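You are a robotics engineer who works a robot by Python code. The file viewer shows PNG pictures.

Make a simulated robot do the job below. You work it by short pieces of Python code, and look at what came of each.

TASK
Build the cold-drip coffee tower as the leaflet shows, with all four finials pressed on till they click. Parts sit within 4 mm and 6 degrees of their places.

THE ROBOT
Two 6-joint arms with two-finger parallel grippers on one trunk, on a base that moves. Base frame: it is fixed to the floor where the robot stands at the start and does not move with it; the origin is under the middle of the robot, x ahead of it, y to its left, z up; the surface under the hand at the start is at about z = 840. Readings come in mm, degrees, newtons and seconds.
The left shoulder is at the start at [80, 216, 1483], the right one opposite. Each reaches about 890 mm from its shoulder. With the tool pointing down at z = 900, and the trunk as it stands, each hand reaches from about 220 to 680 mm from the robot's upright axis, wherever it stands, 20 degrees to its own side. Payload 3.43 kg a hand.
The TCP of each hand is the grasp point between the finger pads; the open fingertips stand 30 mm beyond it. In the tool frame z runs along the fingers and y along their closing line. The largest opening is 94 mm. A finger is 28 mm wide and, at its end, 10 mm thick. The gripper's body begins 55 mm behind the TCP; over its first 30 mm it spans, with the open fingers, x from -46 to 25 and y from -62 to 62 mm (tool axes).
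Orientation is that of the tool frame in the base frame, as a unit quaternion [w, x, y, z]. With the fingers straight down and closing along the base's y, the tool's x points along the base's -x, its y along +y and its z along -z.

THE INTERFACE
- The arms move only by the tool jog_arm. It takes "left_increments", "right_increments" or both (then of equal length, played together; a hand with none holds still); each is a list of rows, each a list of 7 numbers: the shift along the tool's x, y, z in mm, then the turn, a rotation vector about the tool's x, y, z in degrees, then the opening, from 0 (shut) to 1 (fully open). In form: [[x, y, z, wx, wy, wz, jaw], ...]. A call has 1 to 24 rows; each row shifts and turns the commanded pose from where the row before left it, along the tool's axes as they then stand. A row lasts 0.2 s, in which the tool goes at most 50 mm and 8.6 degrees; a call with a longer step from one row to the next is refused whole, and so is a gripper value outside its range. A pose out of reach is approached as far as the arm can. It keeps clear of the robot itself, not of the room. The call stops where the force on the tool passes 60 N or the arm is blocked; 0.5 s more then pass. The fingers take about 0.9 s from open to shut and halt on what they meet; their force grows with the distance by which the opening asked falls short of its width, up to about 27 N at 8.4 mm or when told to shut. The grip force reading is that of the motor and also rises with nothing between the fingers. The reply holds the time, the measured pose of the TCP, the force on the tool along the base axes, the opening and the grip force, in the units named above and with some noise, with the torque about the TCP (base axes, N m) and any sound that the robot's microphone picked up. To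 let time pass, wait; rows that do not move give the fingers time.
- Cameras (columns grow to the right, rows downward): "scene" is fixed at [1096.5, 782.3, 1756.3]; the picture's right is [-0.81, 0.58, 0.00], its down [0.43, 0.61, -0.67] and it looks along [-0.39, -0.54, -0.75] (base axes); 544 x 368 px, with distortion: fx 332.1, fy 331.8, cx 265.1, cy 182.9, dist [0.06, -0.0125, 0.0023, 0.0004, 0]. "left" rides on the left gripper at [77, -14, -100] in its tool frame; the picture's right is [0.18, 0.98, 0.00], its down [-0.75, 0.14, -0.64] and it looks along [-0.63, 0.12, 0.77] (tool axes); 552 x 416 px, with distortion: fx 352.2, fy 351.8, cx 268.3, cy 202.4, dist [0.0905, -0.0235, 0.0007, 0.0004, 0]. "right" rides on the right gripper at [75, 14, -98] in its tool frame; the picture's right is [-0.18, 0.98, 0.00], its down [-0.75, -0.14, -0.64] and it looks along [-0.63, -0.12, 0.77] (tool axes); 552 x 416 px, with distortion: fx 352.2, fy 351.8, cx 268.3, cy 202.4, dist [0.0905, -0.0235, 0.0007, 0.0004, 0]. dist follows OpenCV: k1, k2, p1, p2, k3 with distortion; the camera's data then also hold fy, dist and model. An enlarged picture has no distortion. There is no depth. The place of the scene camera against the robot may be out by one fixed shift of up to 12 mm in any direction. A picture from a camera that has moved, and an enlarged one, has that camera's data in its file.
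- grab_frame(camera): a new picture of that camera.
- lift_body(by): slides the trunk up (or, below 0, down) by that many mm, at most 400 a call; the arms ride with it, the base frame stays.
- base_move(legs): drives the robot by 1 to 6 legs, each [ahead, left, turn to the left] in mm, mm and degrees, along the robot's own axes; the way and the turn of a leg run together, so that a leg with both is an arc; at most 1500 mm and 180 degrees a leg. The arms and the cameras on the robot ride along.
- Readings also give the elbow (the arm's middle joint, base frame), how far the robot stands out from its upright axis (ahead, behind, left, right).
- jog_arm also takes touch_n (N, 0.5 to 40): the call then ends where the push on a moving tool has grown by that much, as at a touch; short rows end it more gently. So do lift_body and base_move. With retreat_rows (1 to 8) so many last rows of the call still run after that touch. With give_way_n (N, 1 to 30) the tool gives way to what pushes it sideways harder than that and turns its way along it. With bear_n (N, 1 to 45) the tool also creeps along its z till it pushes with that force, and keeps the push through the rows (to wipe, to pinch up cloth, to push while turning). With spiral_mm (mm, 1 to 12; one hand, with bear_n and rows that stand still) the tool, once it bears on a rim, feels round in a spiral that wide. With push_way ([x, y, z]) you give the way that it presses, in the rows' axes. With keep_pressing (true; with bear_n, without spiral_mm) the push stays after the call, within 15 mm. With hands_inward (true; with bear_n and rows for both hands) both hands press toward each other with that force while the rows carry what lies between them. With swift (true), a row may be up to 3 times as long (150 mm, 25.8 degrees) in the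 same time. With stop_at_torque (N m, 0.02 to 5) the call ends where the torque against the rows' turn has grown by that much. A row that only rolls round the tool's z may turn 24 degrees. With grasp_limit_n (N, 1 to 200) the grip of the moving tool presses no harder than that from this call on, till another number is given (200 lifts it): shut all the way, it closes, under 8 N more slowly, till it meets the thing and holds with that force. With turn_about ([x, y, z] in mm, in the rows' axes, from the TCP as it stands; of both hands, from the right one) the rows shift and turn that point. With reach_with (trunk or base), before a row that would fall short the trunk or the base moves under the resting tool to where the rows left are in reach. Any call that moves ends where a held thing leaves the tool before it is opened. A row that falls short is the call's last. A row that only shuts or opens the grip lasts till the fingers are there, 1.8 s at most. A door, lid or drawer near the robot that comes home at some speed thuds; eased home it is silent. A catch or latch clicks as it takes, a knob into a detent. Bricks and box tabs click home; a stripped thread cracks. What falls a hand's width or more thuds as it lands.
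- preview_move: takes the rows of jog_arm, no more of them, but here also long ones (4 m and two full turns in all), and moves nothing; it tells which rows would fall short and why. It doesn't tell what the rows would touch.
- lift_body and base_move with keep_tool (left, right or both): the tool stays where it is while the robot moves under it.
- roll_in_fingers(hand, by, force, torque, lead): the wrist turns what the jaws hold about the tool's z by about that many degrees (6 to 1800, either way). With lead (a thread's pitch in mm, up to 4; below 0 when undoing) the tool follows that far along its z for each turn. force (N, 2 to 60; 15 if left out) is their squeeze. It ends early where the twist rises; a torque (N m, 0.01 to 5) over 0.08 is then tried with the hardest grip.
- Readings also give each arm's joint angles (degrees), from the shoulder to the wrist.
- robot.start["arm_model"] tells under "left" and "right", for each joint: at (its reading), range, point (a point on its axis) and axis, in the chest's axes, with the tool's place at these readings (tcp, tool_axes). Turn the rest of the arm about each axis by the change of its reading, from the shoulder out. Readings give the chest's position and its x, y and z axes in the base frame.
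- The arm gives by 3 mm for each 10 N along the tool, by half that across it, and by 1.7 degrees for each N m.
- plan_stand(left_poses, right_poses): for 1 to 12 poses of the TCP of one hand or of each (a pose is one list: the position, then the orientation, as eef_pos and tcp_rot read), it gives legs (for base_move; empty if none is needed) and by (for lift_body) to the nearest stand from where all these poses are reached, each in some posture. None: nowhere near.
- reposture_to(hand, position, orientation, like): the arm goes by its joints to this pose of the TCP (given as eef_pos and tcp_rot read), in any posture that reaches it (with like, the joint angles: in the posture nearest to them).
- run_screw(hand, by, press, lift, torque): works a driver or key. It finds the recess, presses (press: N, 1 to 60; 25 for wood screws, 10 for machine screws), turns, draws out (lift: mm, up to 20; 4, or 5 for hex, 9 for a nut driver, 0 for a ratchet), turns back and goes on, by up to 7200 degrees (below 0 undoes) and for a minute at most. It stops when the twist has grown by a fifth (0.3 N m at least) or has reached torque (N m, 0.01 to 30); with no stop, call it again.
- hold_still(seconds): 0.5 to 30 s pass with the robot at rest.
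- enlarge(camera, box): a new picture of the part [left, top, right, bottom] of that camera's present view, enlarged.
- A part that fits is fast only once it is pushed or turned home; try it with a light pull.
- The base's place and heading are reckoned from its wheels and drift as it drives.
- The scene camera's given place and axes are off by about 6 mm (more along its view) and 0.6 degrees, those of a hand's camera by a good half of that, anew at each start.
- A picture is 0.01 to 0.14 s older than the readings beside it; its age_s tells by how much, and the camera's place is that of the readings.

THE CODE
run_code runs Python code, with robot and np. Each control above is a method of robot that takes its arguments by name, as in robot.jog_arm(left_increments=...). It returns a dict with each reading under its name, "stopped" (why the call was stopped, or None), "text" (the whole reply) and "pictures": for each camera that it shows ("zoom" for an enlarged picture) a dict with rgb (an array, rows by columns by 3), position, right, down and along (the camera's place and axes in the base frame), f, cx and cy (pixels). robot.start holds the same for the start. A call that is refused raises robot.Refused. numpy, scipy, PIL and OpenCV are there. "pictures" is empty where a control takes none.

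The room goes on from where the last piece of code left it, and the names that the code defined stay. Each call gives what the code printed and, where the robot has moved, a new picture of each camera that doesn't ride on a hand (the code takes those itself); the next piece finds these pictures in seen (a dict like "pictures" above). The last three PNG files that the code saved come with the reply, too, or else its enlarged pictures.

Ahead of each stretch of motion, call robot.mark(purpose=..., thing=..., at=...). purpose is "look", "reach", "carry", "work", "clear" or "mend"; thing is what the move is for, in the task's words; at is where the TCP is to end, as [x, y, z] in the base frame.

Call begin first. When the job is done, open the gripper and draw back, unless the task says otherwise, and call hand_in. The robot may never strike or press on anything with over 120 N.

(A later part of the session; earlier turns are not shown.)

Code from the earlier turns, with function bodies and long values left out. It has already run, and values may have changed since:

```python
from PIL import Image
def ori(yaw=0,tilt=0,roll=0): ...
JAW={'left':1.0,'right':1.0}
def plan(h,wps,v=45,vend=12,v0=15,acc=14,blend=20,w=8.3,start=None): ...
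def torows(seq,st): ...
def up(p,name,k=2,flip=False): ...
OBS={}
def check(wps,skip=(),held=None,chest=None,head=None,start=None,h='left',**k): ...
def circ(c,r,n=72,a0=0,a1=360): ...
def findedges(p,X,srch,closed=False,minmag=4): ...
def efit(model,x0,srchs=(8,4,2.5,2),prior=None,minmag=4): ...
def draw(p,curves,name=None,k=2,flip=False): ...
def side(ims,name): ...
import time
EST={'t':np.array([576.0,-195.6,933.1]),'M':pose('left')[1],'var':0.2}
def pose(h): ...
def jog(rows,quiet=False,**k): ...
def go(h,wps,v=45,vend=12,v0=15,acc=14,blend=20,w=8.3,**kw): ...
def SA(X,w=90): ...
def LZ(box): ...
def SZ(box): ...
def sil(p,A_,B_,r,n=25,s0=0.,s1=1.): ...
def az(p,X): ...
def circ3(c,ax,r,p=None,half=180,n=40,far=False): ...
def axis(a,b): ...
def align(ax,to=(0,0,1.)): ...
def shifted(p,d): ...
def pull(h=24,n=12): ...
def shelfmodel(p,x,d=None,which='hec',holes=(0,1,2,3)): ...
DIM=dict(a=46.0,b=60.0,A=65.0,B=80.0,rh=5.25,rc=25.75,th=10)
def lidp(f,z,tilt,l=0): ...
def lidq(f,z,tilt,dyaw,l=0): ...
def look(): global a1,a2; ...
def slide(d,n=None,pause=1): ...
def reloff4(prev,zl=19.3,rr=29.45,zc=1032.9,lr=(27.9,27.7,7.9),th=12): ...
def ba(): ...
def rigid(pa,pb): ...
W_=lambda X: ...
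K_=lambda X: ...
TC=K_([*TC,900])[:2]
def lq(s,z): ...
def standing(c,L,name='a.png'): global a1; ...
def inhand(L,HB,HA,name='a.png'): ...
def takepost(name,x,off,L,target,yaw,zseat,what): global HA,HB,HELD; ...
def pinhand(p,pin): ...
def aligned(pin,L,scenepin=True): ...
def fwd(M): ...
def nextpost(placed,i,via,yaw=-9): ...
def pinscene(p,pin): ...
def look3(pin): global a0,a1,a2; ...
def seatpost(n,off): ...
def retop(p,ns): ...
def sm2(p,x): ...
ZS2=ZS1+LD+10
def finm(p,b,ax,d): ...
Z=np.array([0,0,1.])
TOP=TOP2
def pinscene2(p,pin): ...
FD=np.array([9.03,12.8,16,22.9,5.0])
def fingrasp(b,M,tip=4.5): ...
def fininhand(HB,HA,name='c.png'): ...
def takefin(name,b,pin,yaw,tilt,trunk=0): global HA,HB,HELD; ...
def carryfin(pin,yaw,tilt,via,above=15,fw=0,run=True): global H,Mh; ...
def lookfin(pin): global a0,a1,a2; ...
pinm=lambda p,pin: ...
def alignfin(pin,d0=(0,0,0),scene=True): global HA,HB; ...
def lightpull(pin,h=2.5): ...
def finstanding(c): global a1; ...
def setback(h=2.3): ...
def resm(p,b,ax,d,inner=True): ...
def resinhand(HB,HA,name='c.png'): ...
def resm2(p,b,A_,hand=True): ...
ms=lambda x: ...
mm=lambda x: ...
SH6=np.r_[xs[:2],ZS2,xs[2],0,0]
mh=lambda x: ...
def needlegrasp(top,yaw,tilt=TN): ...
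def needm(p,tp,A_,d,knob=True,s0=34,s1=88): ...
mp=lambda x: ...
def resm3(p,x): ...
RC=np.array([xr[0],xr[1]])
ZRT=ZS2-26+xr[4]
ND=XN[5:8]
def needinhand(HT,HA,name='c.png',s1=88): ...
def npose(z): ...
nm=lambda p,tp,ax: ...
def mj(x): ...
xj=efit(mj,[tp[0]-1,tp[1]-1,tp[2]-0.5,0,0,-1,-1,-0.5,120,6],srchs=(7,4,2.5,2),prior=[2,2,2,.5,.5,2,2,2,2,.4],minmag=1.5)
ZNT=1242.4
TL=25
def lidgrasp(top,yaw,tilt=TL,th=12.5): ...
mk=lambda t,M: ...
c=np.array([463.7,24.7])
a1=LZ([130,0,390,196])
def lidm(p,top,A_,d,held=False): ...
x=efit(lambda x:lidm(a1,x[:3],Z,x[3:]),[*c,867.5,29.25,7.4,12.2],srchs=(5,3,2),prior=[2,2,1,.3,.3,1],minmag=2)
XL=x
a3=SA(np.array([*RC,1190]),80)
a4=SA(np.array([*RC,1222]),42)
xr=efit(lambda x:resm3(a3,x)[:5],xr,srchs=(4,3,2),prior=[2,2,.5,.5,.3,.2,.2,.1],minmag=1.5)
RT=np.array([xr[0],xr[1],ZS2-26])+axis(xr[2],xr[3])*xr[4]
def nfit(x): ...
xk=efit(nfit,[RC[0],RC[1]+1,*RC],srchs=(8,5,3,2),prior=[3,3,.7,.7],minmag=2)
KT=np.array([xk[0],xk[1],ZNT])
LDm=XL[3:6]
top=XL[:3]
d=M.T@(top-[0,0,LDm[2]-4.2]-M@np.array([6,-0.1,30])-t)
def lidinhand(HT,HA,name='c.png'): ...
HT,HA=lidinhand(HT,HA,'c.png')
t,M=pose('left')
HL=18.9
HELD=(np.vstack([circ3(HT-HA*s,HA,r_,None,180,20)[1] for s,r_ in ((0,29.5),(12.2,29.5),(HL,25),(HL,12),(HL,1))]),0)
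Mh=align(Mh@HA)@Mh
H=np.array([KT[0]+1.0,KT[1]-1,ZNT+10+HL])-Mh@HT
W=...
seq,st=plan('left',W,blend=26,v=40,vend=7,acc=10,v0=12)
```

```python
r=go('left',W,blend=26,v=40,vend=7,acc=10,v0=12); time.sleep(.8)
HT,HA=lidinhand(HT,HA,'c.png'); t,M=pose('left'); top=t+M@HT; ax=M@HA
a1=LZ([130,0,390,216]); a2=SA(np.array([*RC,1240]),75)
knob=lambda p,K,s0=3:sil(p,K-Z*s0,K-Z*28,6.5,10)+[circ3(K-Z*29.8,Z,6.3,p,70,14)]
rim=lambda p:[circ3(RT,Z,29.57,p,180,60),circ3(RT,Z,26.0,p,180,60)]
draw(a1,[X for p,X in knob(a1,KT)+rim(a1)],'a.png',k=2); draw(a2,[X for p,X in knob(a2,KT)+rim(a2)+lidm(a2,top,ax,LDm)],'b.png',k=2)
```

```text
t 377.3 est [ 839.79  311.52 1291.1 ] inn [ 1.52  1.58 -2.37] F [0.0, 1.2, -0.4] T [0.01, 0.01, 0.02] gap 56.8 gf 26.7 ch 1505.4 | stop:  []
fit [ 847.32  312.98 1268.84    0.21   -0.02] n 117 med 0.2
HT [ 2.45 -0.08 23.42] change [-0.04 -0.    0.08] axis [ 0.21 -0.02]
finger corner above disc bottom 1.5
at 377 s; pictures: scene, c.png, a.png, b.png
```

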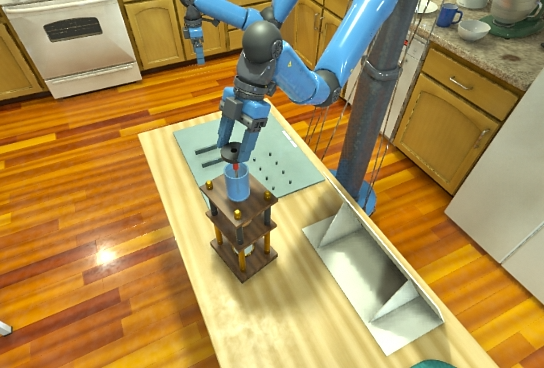

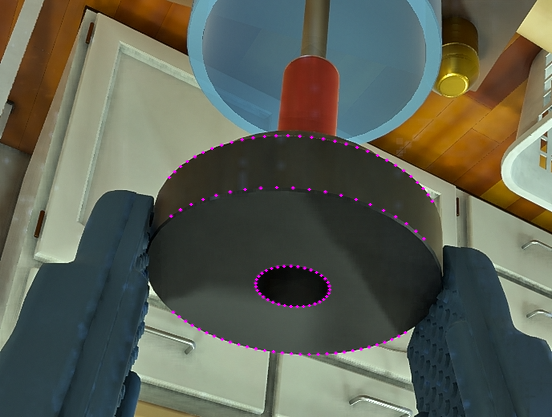

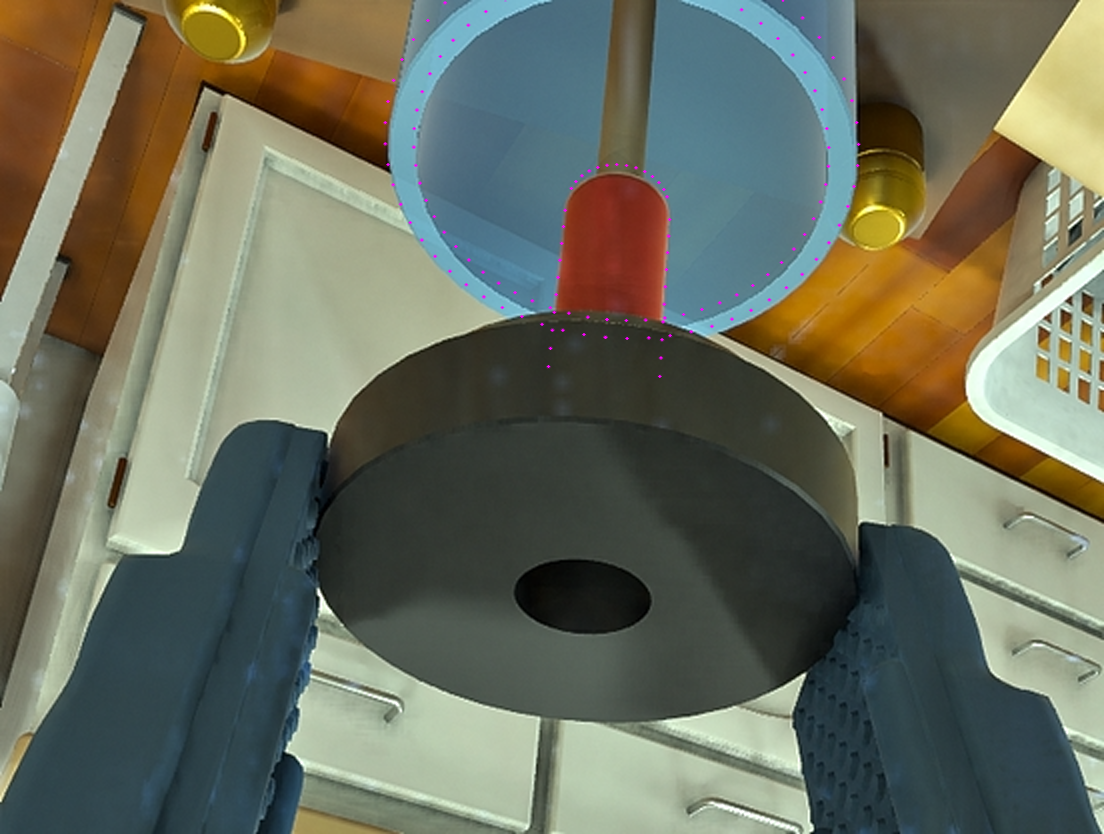

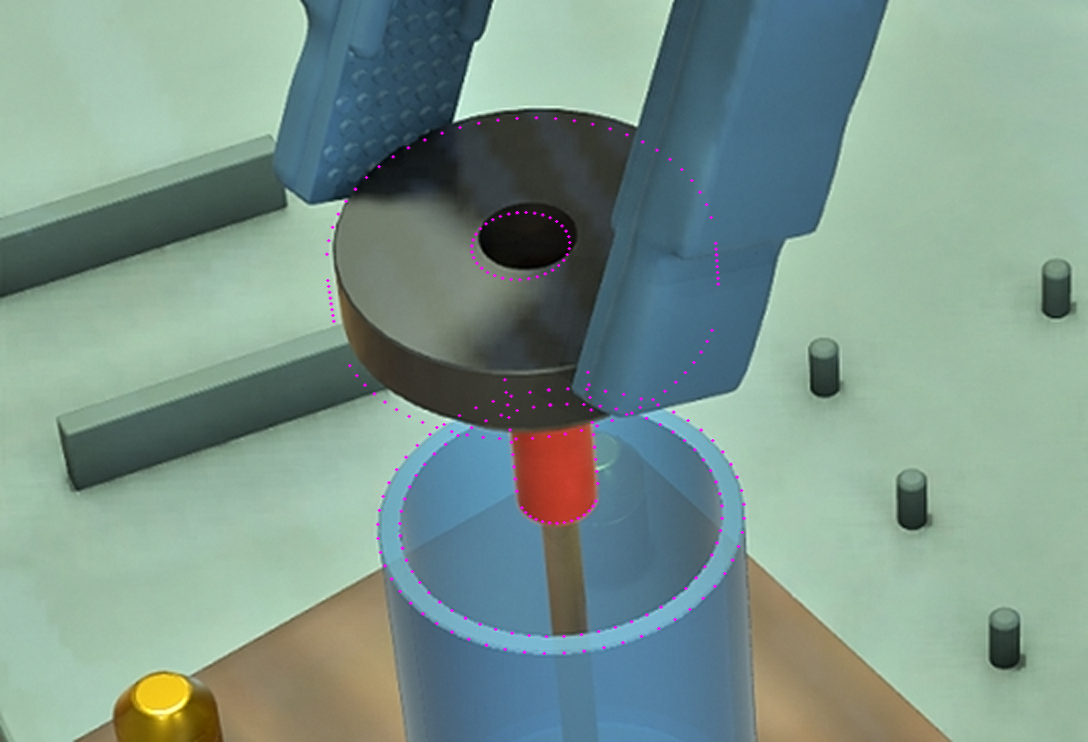

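```python
def lidalign(hidden=3):
    global a1,a2,xj
    t,M=pose('left'); top=t+M@HT; ax=M@HA
    for p in (a1,a2): findedges(p,circ(top,3),2)
    ro,rh,th=LDm
    def mj(x):
        d=x[5:8]; p=shifted(a1,d); T_=x[:3]; A_=axis(*x[3:5]); K=KT+[x[8],x[9],0]
        o=lidm(p,T_,A_,LDm,True)+[circ3(T_-A_*0.5,A_,ro,p,50,20)]
        o+=[(p,circ(RT,r_,24,a0_,a1_)) for r_ in (29.57,26.0) for a0_,a1_ in ((50,150),(-130,-25))]
        o+=sil(p,K-Z*17,K-Z*28,6.5,8)+[circ3(K-Z*29.8,Z,6.3,p,70,14)]
        azs=az(a2,T_)
        o+=[circ3(T_,A_,rh,a2,180,36),(a2,circ3(T_-A_*0.3,A_,ro-0.15,a2,180,72)[1][[*range(0,30)]] ),(a2,circ3(T_-A_*(th-0.3),A_,ro-0.15,a2,180,72)[1][20:37])]
        o+=sil(a2,K-Z*20,K-Z*28,6.5,6)+[circ3(K-Z*29.8,Z,6.3,a2,70,14)]
        return o
    xj=efit(mj,[top[0]-1.3,top[1]-0.6,top[2]+0.5,0,0,-1.3,-.6,0.5,0,0],srchs=(6,4,2.5,2),prior=[2,2,2,.7,.7,2,2,2,.5,.5],minmag=2)
    c=mj(xj); side([draw(shifted(a1,xj[5:8]),[X for p,X in c if p is not a2],k=1),draw(a2,[X for p,X in c if p is a2],k=1)],'a.png')
    print('to knob',KT+[xj[8],xj[9],0]-(xj[:3]-[0,0,HL]),'to rim',RT-(xj[:3]-[0,0,th]))
lidalign()
```

```text
fit [ 845.43  312.03 1269.09    0.19    0.01   -1.89   -0.9     0.25   -0.23   -0.39] n 347 med 0.24
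to knob [-0.85 -0.01 -7.79] to rim [ -0.96   0.07 -50.09]
at 377 s; pictures: a.png
```

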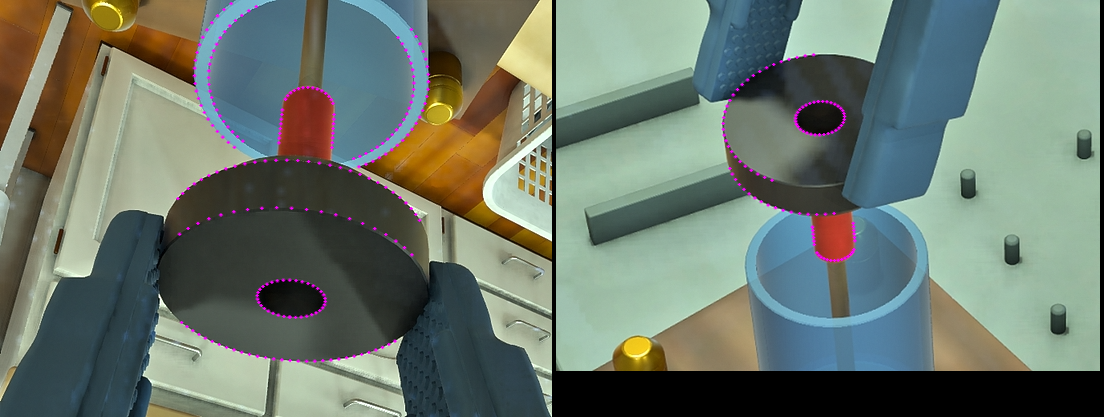

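```python
EST['t']=EST['t']+xj[5:8]; M=EST['M']; z0=EST['t'][2]
ds=[(-0.6,0.03,-1.5),(-0.45,0.02,-2)]+[(0,0,-2.5)]*4+[(0,0,-4.0)]*5+[(0,0,-3.5),(0,0,-2)]
r=jog([list(M.T@np.array(d))+[0,0,0,0] for d in ds],touch_n=2.5); print('sank',z0-EST['t'][2]); time.sleep(.4)
t,M=pose('left'); a1=LZ([130,0,390,216]); a2=SA(np.array([*RC,1215]),70); top=t+M@HT; ax=M@HA
draw(a1,[X for p,X in rim(a1)+lidm(a1,top,ax,LDm,True)],'a.png',k=2); draw(a2,[X for p,X in rim(a2)+lidm(a2,top,ax,LDm)],'b.png',k=2)
```

```text
t 380.2 est [ 837.43  310.98 1252.37] inn [1.08 0.59 0.03] F [0.3, 0.6, -0.1] T [0.02, -0.04, -0.02] gap 56.8 gf 26.5 ch 1505.4 | stop:  []
sank 38.98537643374539
at 380 s; pictures: scene, a.png, b.png
```

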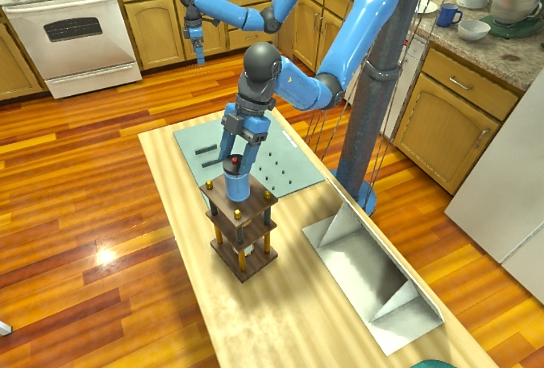

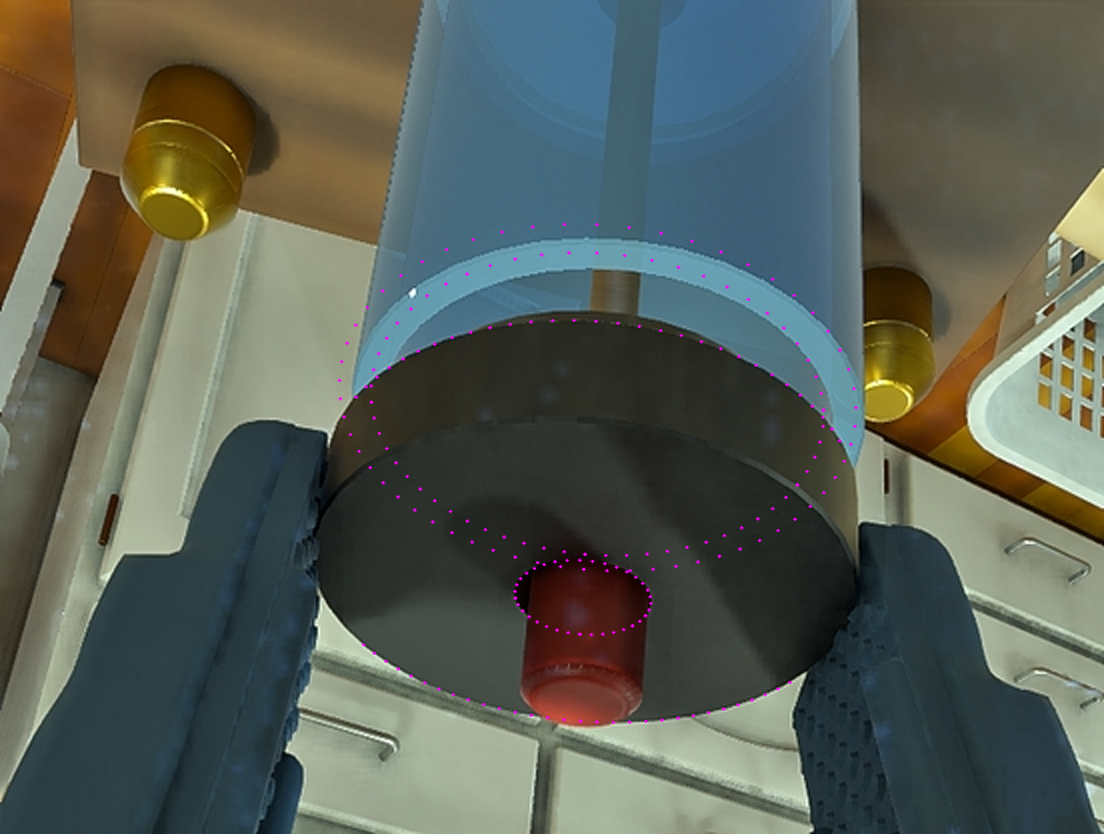

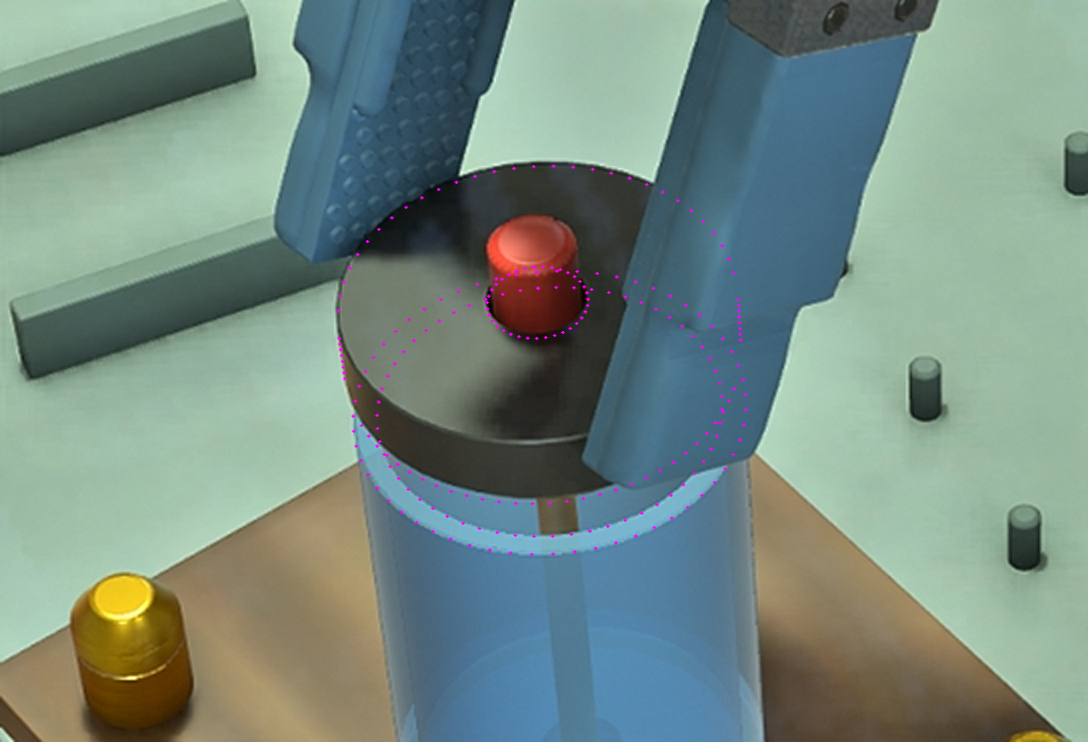

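```python
for p in (a1,a2): findedges(p,circ(top,3),2)
ro,rh,th=LDm
def mj(x):
    d=x[5:8]; p=shifted(a1,d); T_=x[:3]; A_=axis(*x[3:5]); Rr=RT+[x[8],x[9],0]
    o=[circ3(T_-A_*0.3,A_,ro-0.15,p,60,30,far=True),circ3(T_-A_*(th-0.3),A_,ro-0.15,p,58,30),circ3(T_-A_*0.5,A_,ro,p,50,20)]
    o+=[circ3(Rr,Z,29.57,p,68,36),circ3(Rr,Z,26.0,p,58,30)]+sil(p,Rr-Z*5,Rr-Z*35,29.57,12)
    o+=[circ3(T_,A_,rh,a2,90,18),(a2,circ3(T_-A_*0.3,A_,ro-0.15,a2,180,72)[1][[*range(0,30)]] ),(a2,circ3(T_-A_*(th-0.3),A_,ro-0.15,a2,180,72)[1][20:37])]
    o+=[circ3(Rr,Z,29.57,a2,58,30),circ3(Rr,Z,26.0,a2,48,24)]+sil(a2,Rr-Z*8,Rr-Z*50,29.57,12)
    return o
xj=efit(mj,[top[0]-1,top[1]-1.3,top[2]-1.3,0,0,-1,-1.3,-1.3,0,0],srchs=(5,3,2.5,2),prior=[2,2,2,.7,.7,2,2,2,.5,.5],minmag=2)
c=mj(xj); draw(shifted(a1,xj[5:8]),[X for p,X in c if p is not a2],'a.png',k=2); draw(a2,[X for p,X in c if p is a2],'b.png',k=2)
off=RT+[xj[8],xj[9],0]-(xj[:3]-[0,0,th]); print('to rim',off, 'lid in hand change',xj[:3]-xj[5:8]-top)
```

```text
fit [ 844.22  310.81 1229.45    0.2    -0.07   -0.73   -1.63   -0.68   -0.04   -0.05] n 312 med 0.26
to rim [  0.21   1.24 -10.45] lid in hand change [-0.01 -0.01  0.02]
at 380 s; pictures: a.png, b.png
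```

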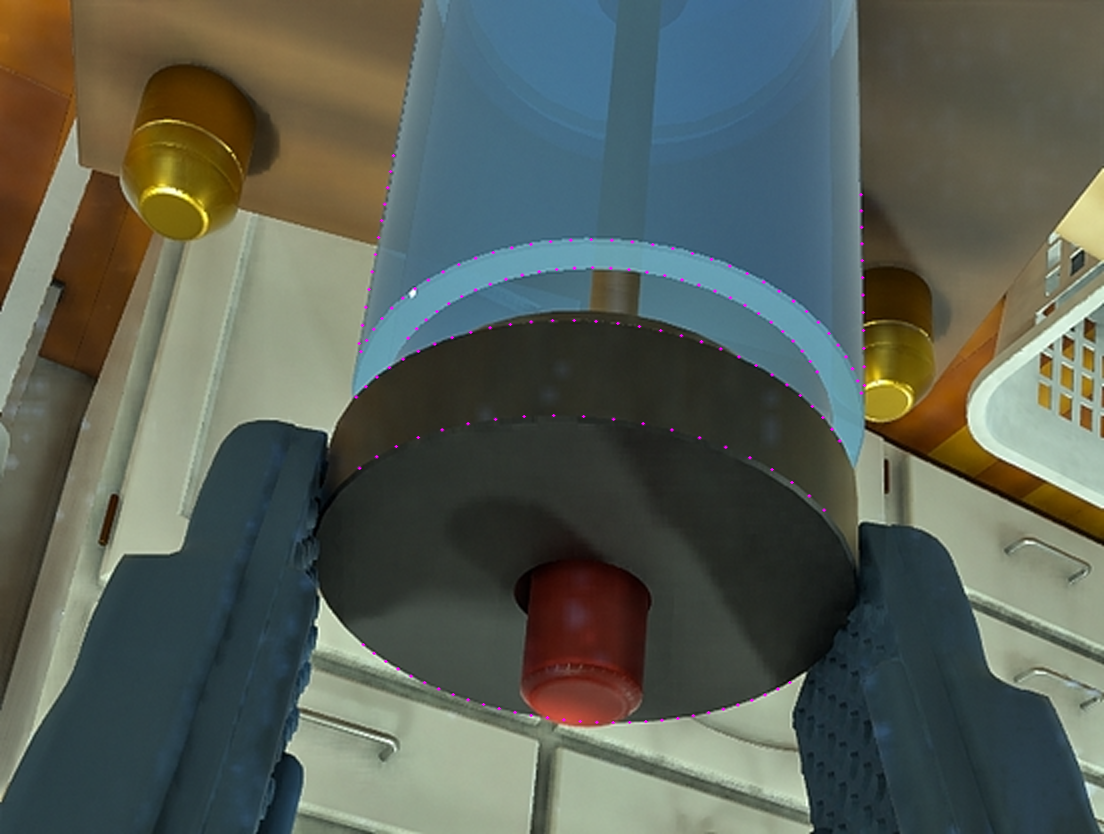

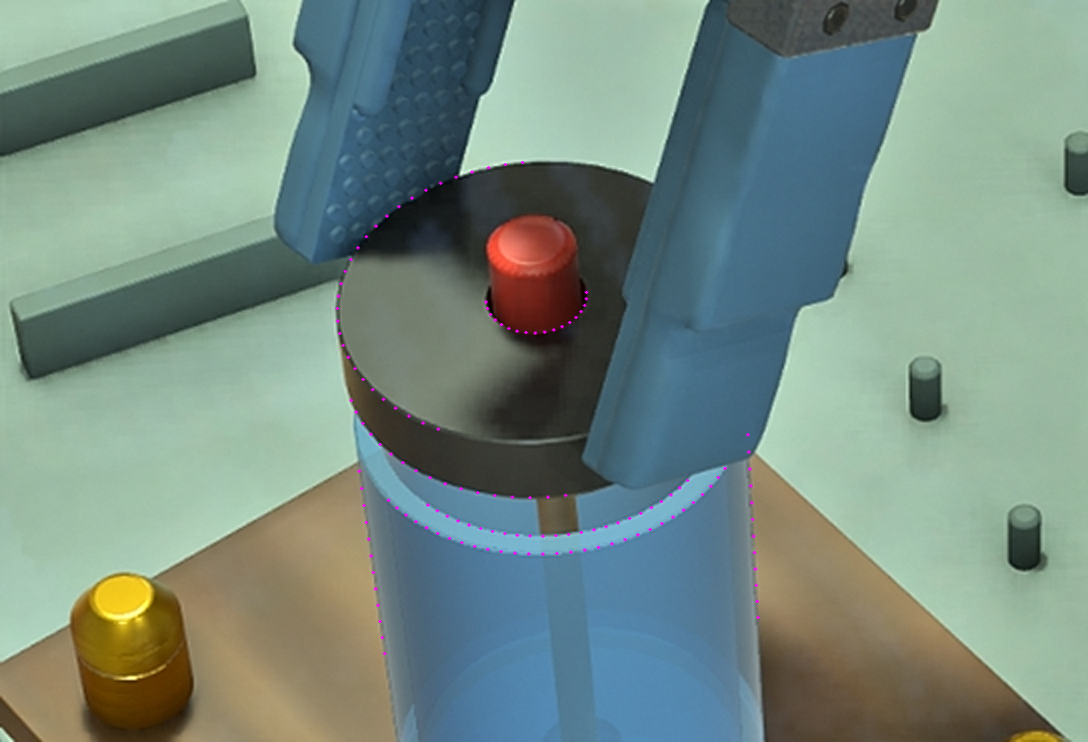

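```python
EST['t']=EST['t']+xj[5:8]; M=EST['M']; z0=EST['t'][2]
ds=[(0.1,0.7,-0.5),(0.05,0.5,-0.8)]+[(0,0,-1.3)]*3+[(0,0,-1.8)]*6
r=jog([list(M.T@np.array(d))+[0,0,0,0] for d in ds],touch_n=3); print('sank',z0-EST['t'][2]); time.sleep(.4)
t,M=pose('left'); a1=LZ([130,0,390,216]); a2=SA(np.array([*RC,1205]),70); top=RT+[0,0,12.2]
up(a1,'a.png'); draw(a2,[X for p,X in lidm(a2,top,Z,LDm)],'b.png',k=2)
```

```text
t 382.8 est [ 838.89  312.68 1242.5 ] inn None F [-0.3, 0.5, 0.7] T [-0.04, -0.02, 0.01] gap 56.8 gf 26.8 ch 1505.3 | stop: stopped in row 10 (left hand): the force on the tool changed by as much as was asked []
sank 9.194503045869624
at 383 s; pictures: scene, a.png, b.png
```

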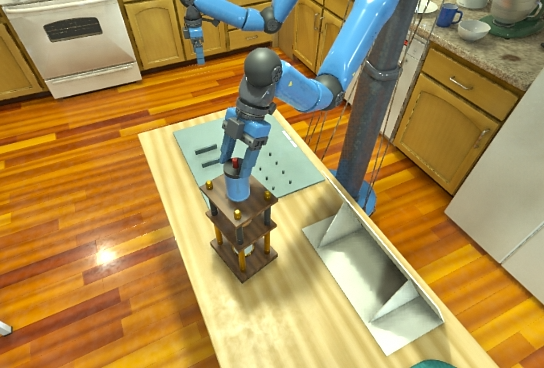

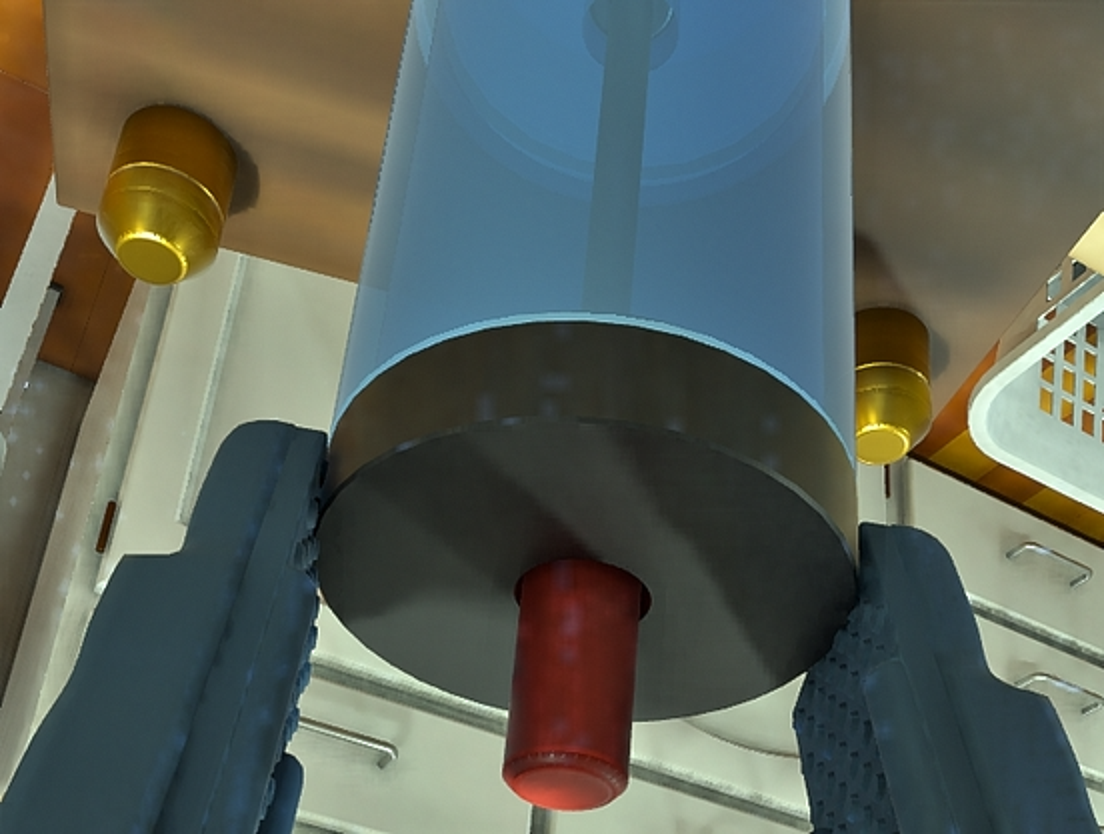

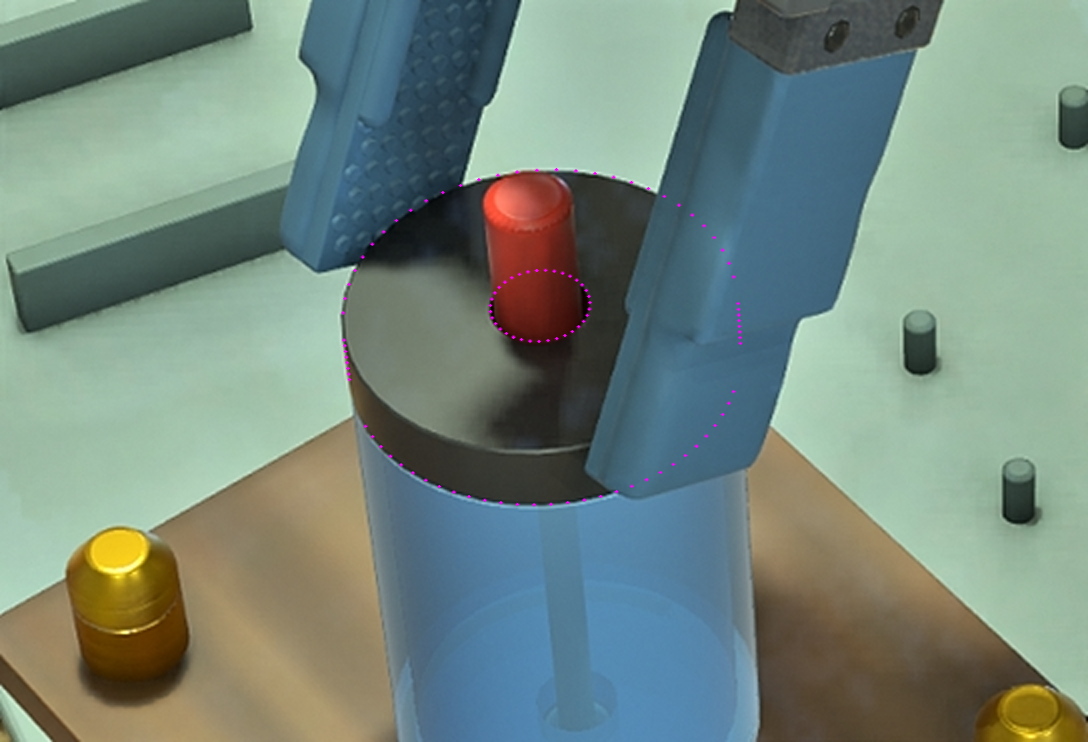

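```python
OBS['lidT']=np.array([*RT[:2],29.6,1123,ZRT+12.2]); t,M=pose('left')
mk=lambda t,M:[(t-M[:,2]*14-fwd(M)*45,ori(11,31),0.95),([680,250,1190],ori(14,34),1.0)]
j0=JAW['left']; JAW['left']=0.85; check(mk(t,M),skip=('sh2',),blend=20,vend=10)
seq,st=plan('left',mk(t,M),blend=20,vend=10); JAW['left']=j0; pv=robot.preview_move(left_increments=torows(seq,st))['text']; print(pv); assert 'every row' in pv
robot.mark(purpose='clear',thing='black lid',at=[680,250,1190])
r=jog([[0,0,0,0,0,0,j] for j in (0.62,0.85)]); t,M=pose('left')
r=go('left',mk(t,M),blend=20,vend=10,v0=12,acc=12); time.sleep(1.0)
a2=SA(np.array([*RC,1050]),190); up(a2,'a.png'); a1=LZ([0,0,552,416]); up(a1,'b.png')
```

```text
rows 7 ikerr 0.0 {'arm': (99, 'needleT', 0), 'body': (64, 'needleT', 0), 'cam': (105, 'lidT', 0), 'fing': (10, 'lidT', 0)} J4 99.0 132.0 J6min -109.0 qend [  28.05    6.28    0.    131.56   -3.19 -103.95    3.83]
every row is in reach
t 383.9 est [ 838.75  312.5  1242.28] inn [-0.28 -0.36 -0.44] F [-0.2, 0.2, 0.3] T [0.02, 0.0, 0.01] gap 80.0 gf 0.0 ch 1505.3 | stop:  ['left_mean force: [-0.02, 0.15, 0.61]']
t 386.1 est [ 679.22  249.35 1190.09] inn [-1.19 -0.99  0.14] F [-0.3, 0.1, -0.6] T [-0.03, -0.04, 0.04] gap 94.2 gf 0.1 ch 1505.4 | stop:  []
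at 386 s; pictures: scene, a.png, b.png
```

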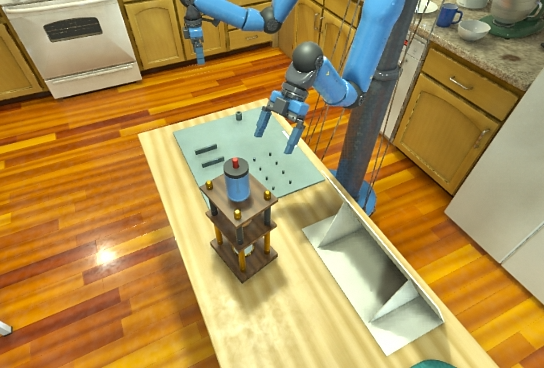

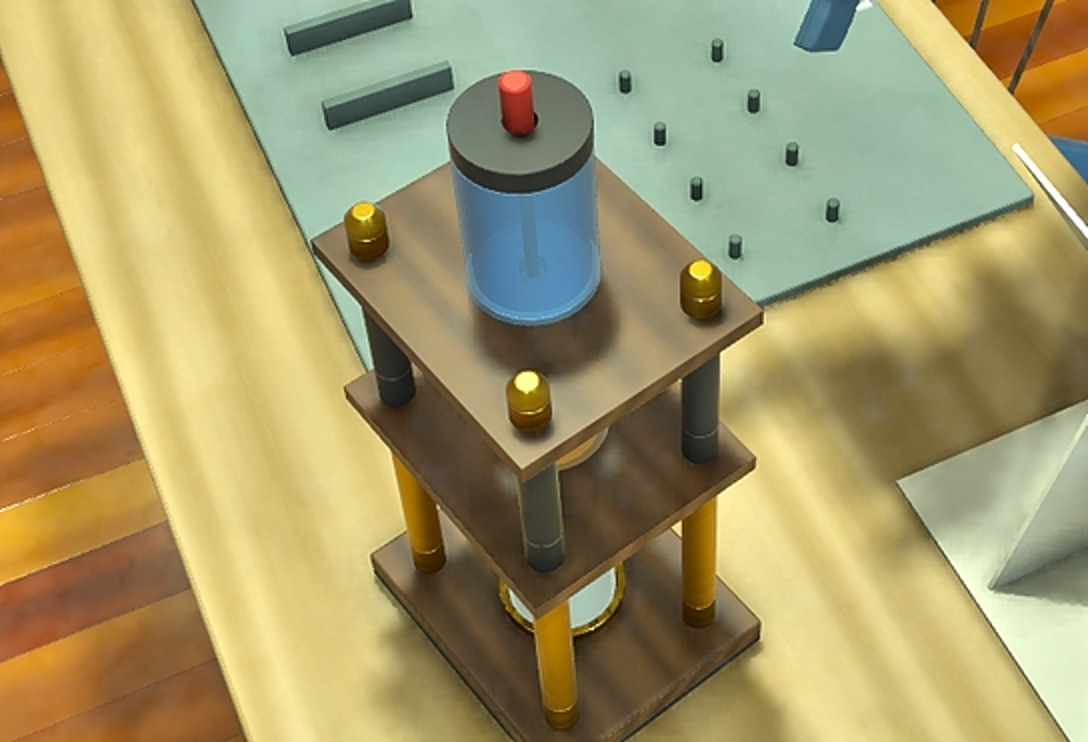

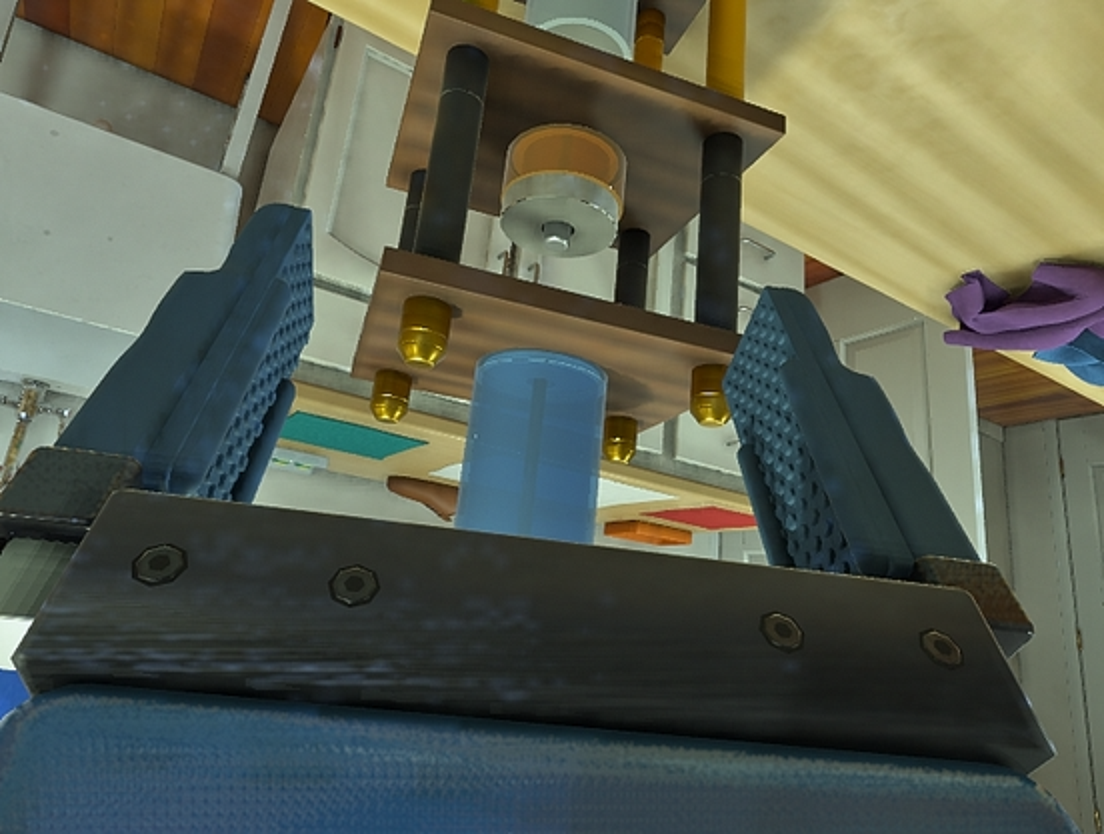

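```python
b1=LZ([195,30,375,165]); b2=LZ([170,110,390,276]); side([b1['rgb'][::-1,::-1],b2['rgb'][::-1,::-1]],'a.png')
a2=SA(np.array([*RC,1180]),100)
mm=lambda x:shelfmodel(a2,np.r_[x[:2],ZS2,x[2:]],dict(DIM,a=46.1,b=60.1,A=65.0,B=80.1),which='e')
xs=efit(mm,[*SH6[:2],SH6[3],0,0],srchs=(4,3,2))
xl=efit(lambda x:[circ3(np.r_[x[:2],ZRT+11.9],axis(*x[2:]),29.35,a2,180,60),circ3(np.r_[x[:2],ZRT+11.9]-axis(*x[2:])*11.6,axis(*x[2:]),29.35,a2,70,30)],[*RT[:2],0,0],srchs=(4,3,2))
cur=[X for p,X in mm(xs)]
for n in ('FR','FL','NL'):
    xq=efit(lambda x:finm(a2,[x[0],x[1],ZS2+0.5],Z,FD),TOP[n][:2],srchs=(4,3,2),minmag=2.5); print(n,xq-TOP[n][:2]); cur+=[X for p,X in finm(a2,[*xq,ZS2+.5],Z,FD)]
print('lid vs shelf centre',xl[:2]-xs[:2],'tilt',xl[2:],'shelf vs base',xs[:2]-TC[:2])
draw(a2,cur,'b.png',k=2); up(SZ([150,90,350,225]),'c.png')
import os; print([f for f in os.listdir('.') if f.endswith('.png')])
```

```text
fit [845.23 312.71   4.03   0.41  -0.39] n 75 med 0.07
fit [844.18 312.09  -0.23  -0.16] n 90 med 0.13
fit [896.   256.57] n 137 med 0.29
FR [ 0.04 -0.26]
fit [886.88 376.62] n 14 med 0.15
FL [-0.26  0.59]
fit [795.31 369.58] n 145 med 0.35
NL [-0.24  0.2 ]
lid vs shelf centre [-1.05 -0.62] tilt [-0.23 -0.16] shelf vs base [-0.81 -0.81]
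['l1.png', 'leafc.png', 'leaf.png', 'l2.png', 'a.png', 'l3.png', 'c.png', 'z0.png', 'z3.png', 'z1.png', 'd.png', 'l0.png', 'leafa.png', 'leafb.png', 'r2.png', 'z2.png', 'r0.png', 'b.png']
at 386 s; pictures: a.png, b.png, c.png
```

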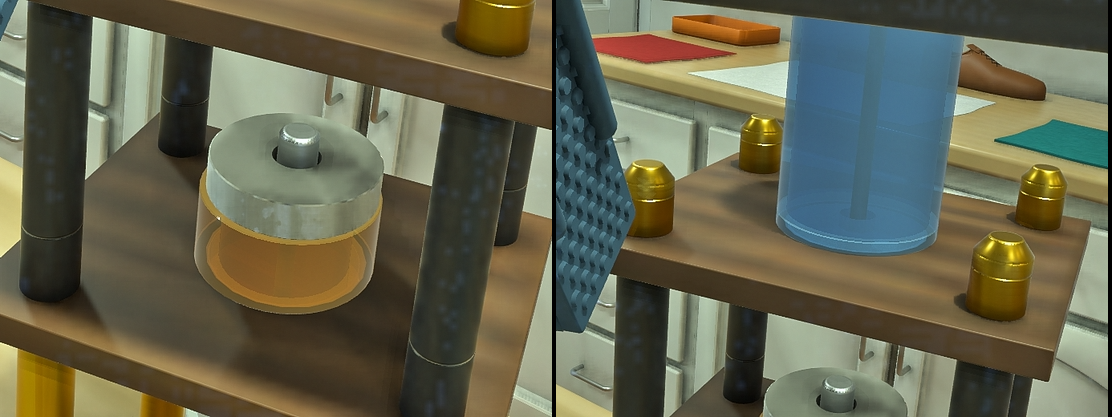

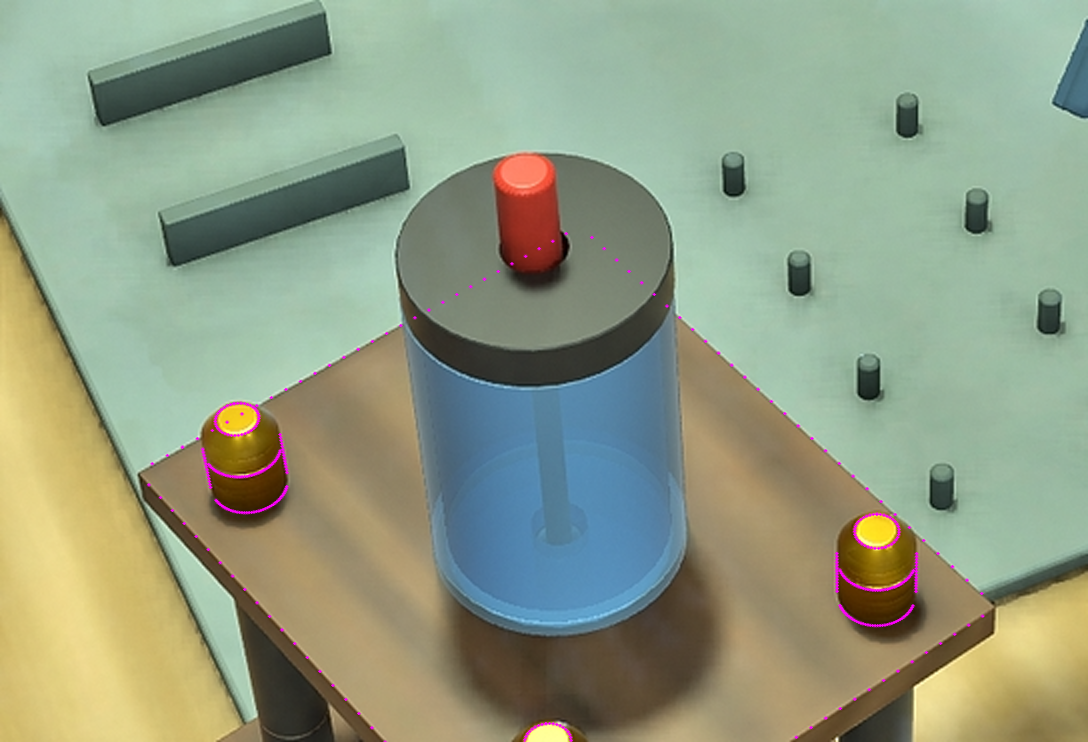

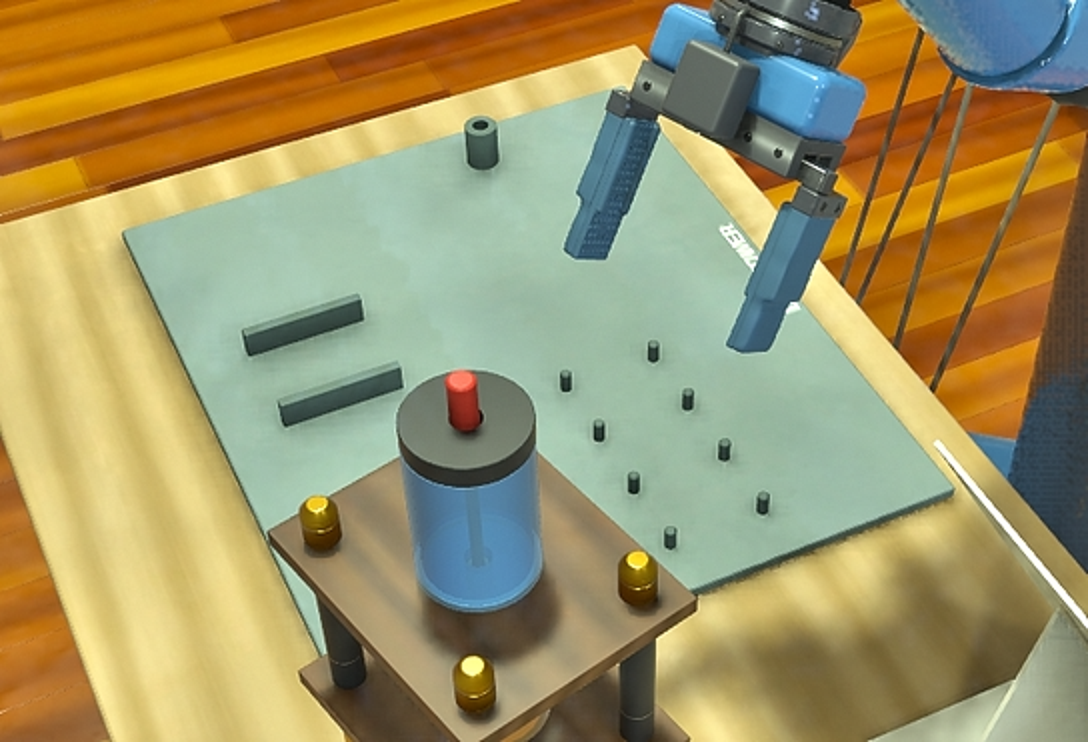

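View leaf.png

```text
The path leaf.png is not an absolute path, it should start with `/`. Maybe you meant /leaf.png?
```

```python
for s,d in (('leaf.png','a.png'),('leafb.png','b.png'),('leafc.png','c.png')):
    im=Image.open(s); print(s,im.size); im.save(d)
```

```text
leaf.png (1584, 1151)
leafb.png (1820, 1300)
leafc.png (1250, 720)
at 386 s; pictures: a.png, b.png, c.png
```

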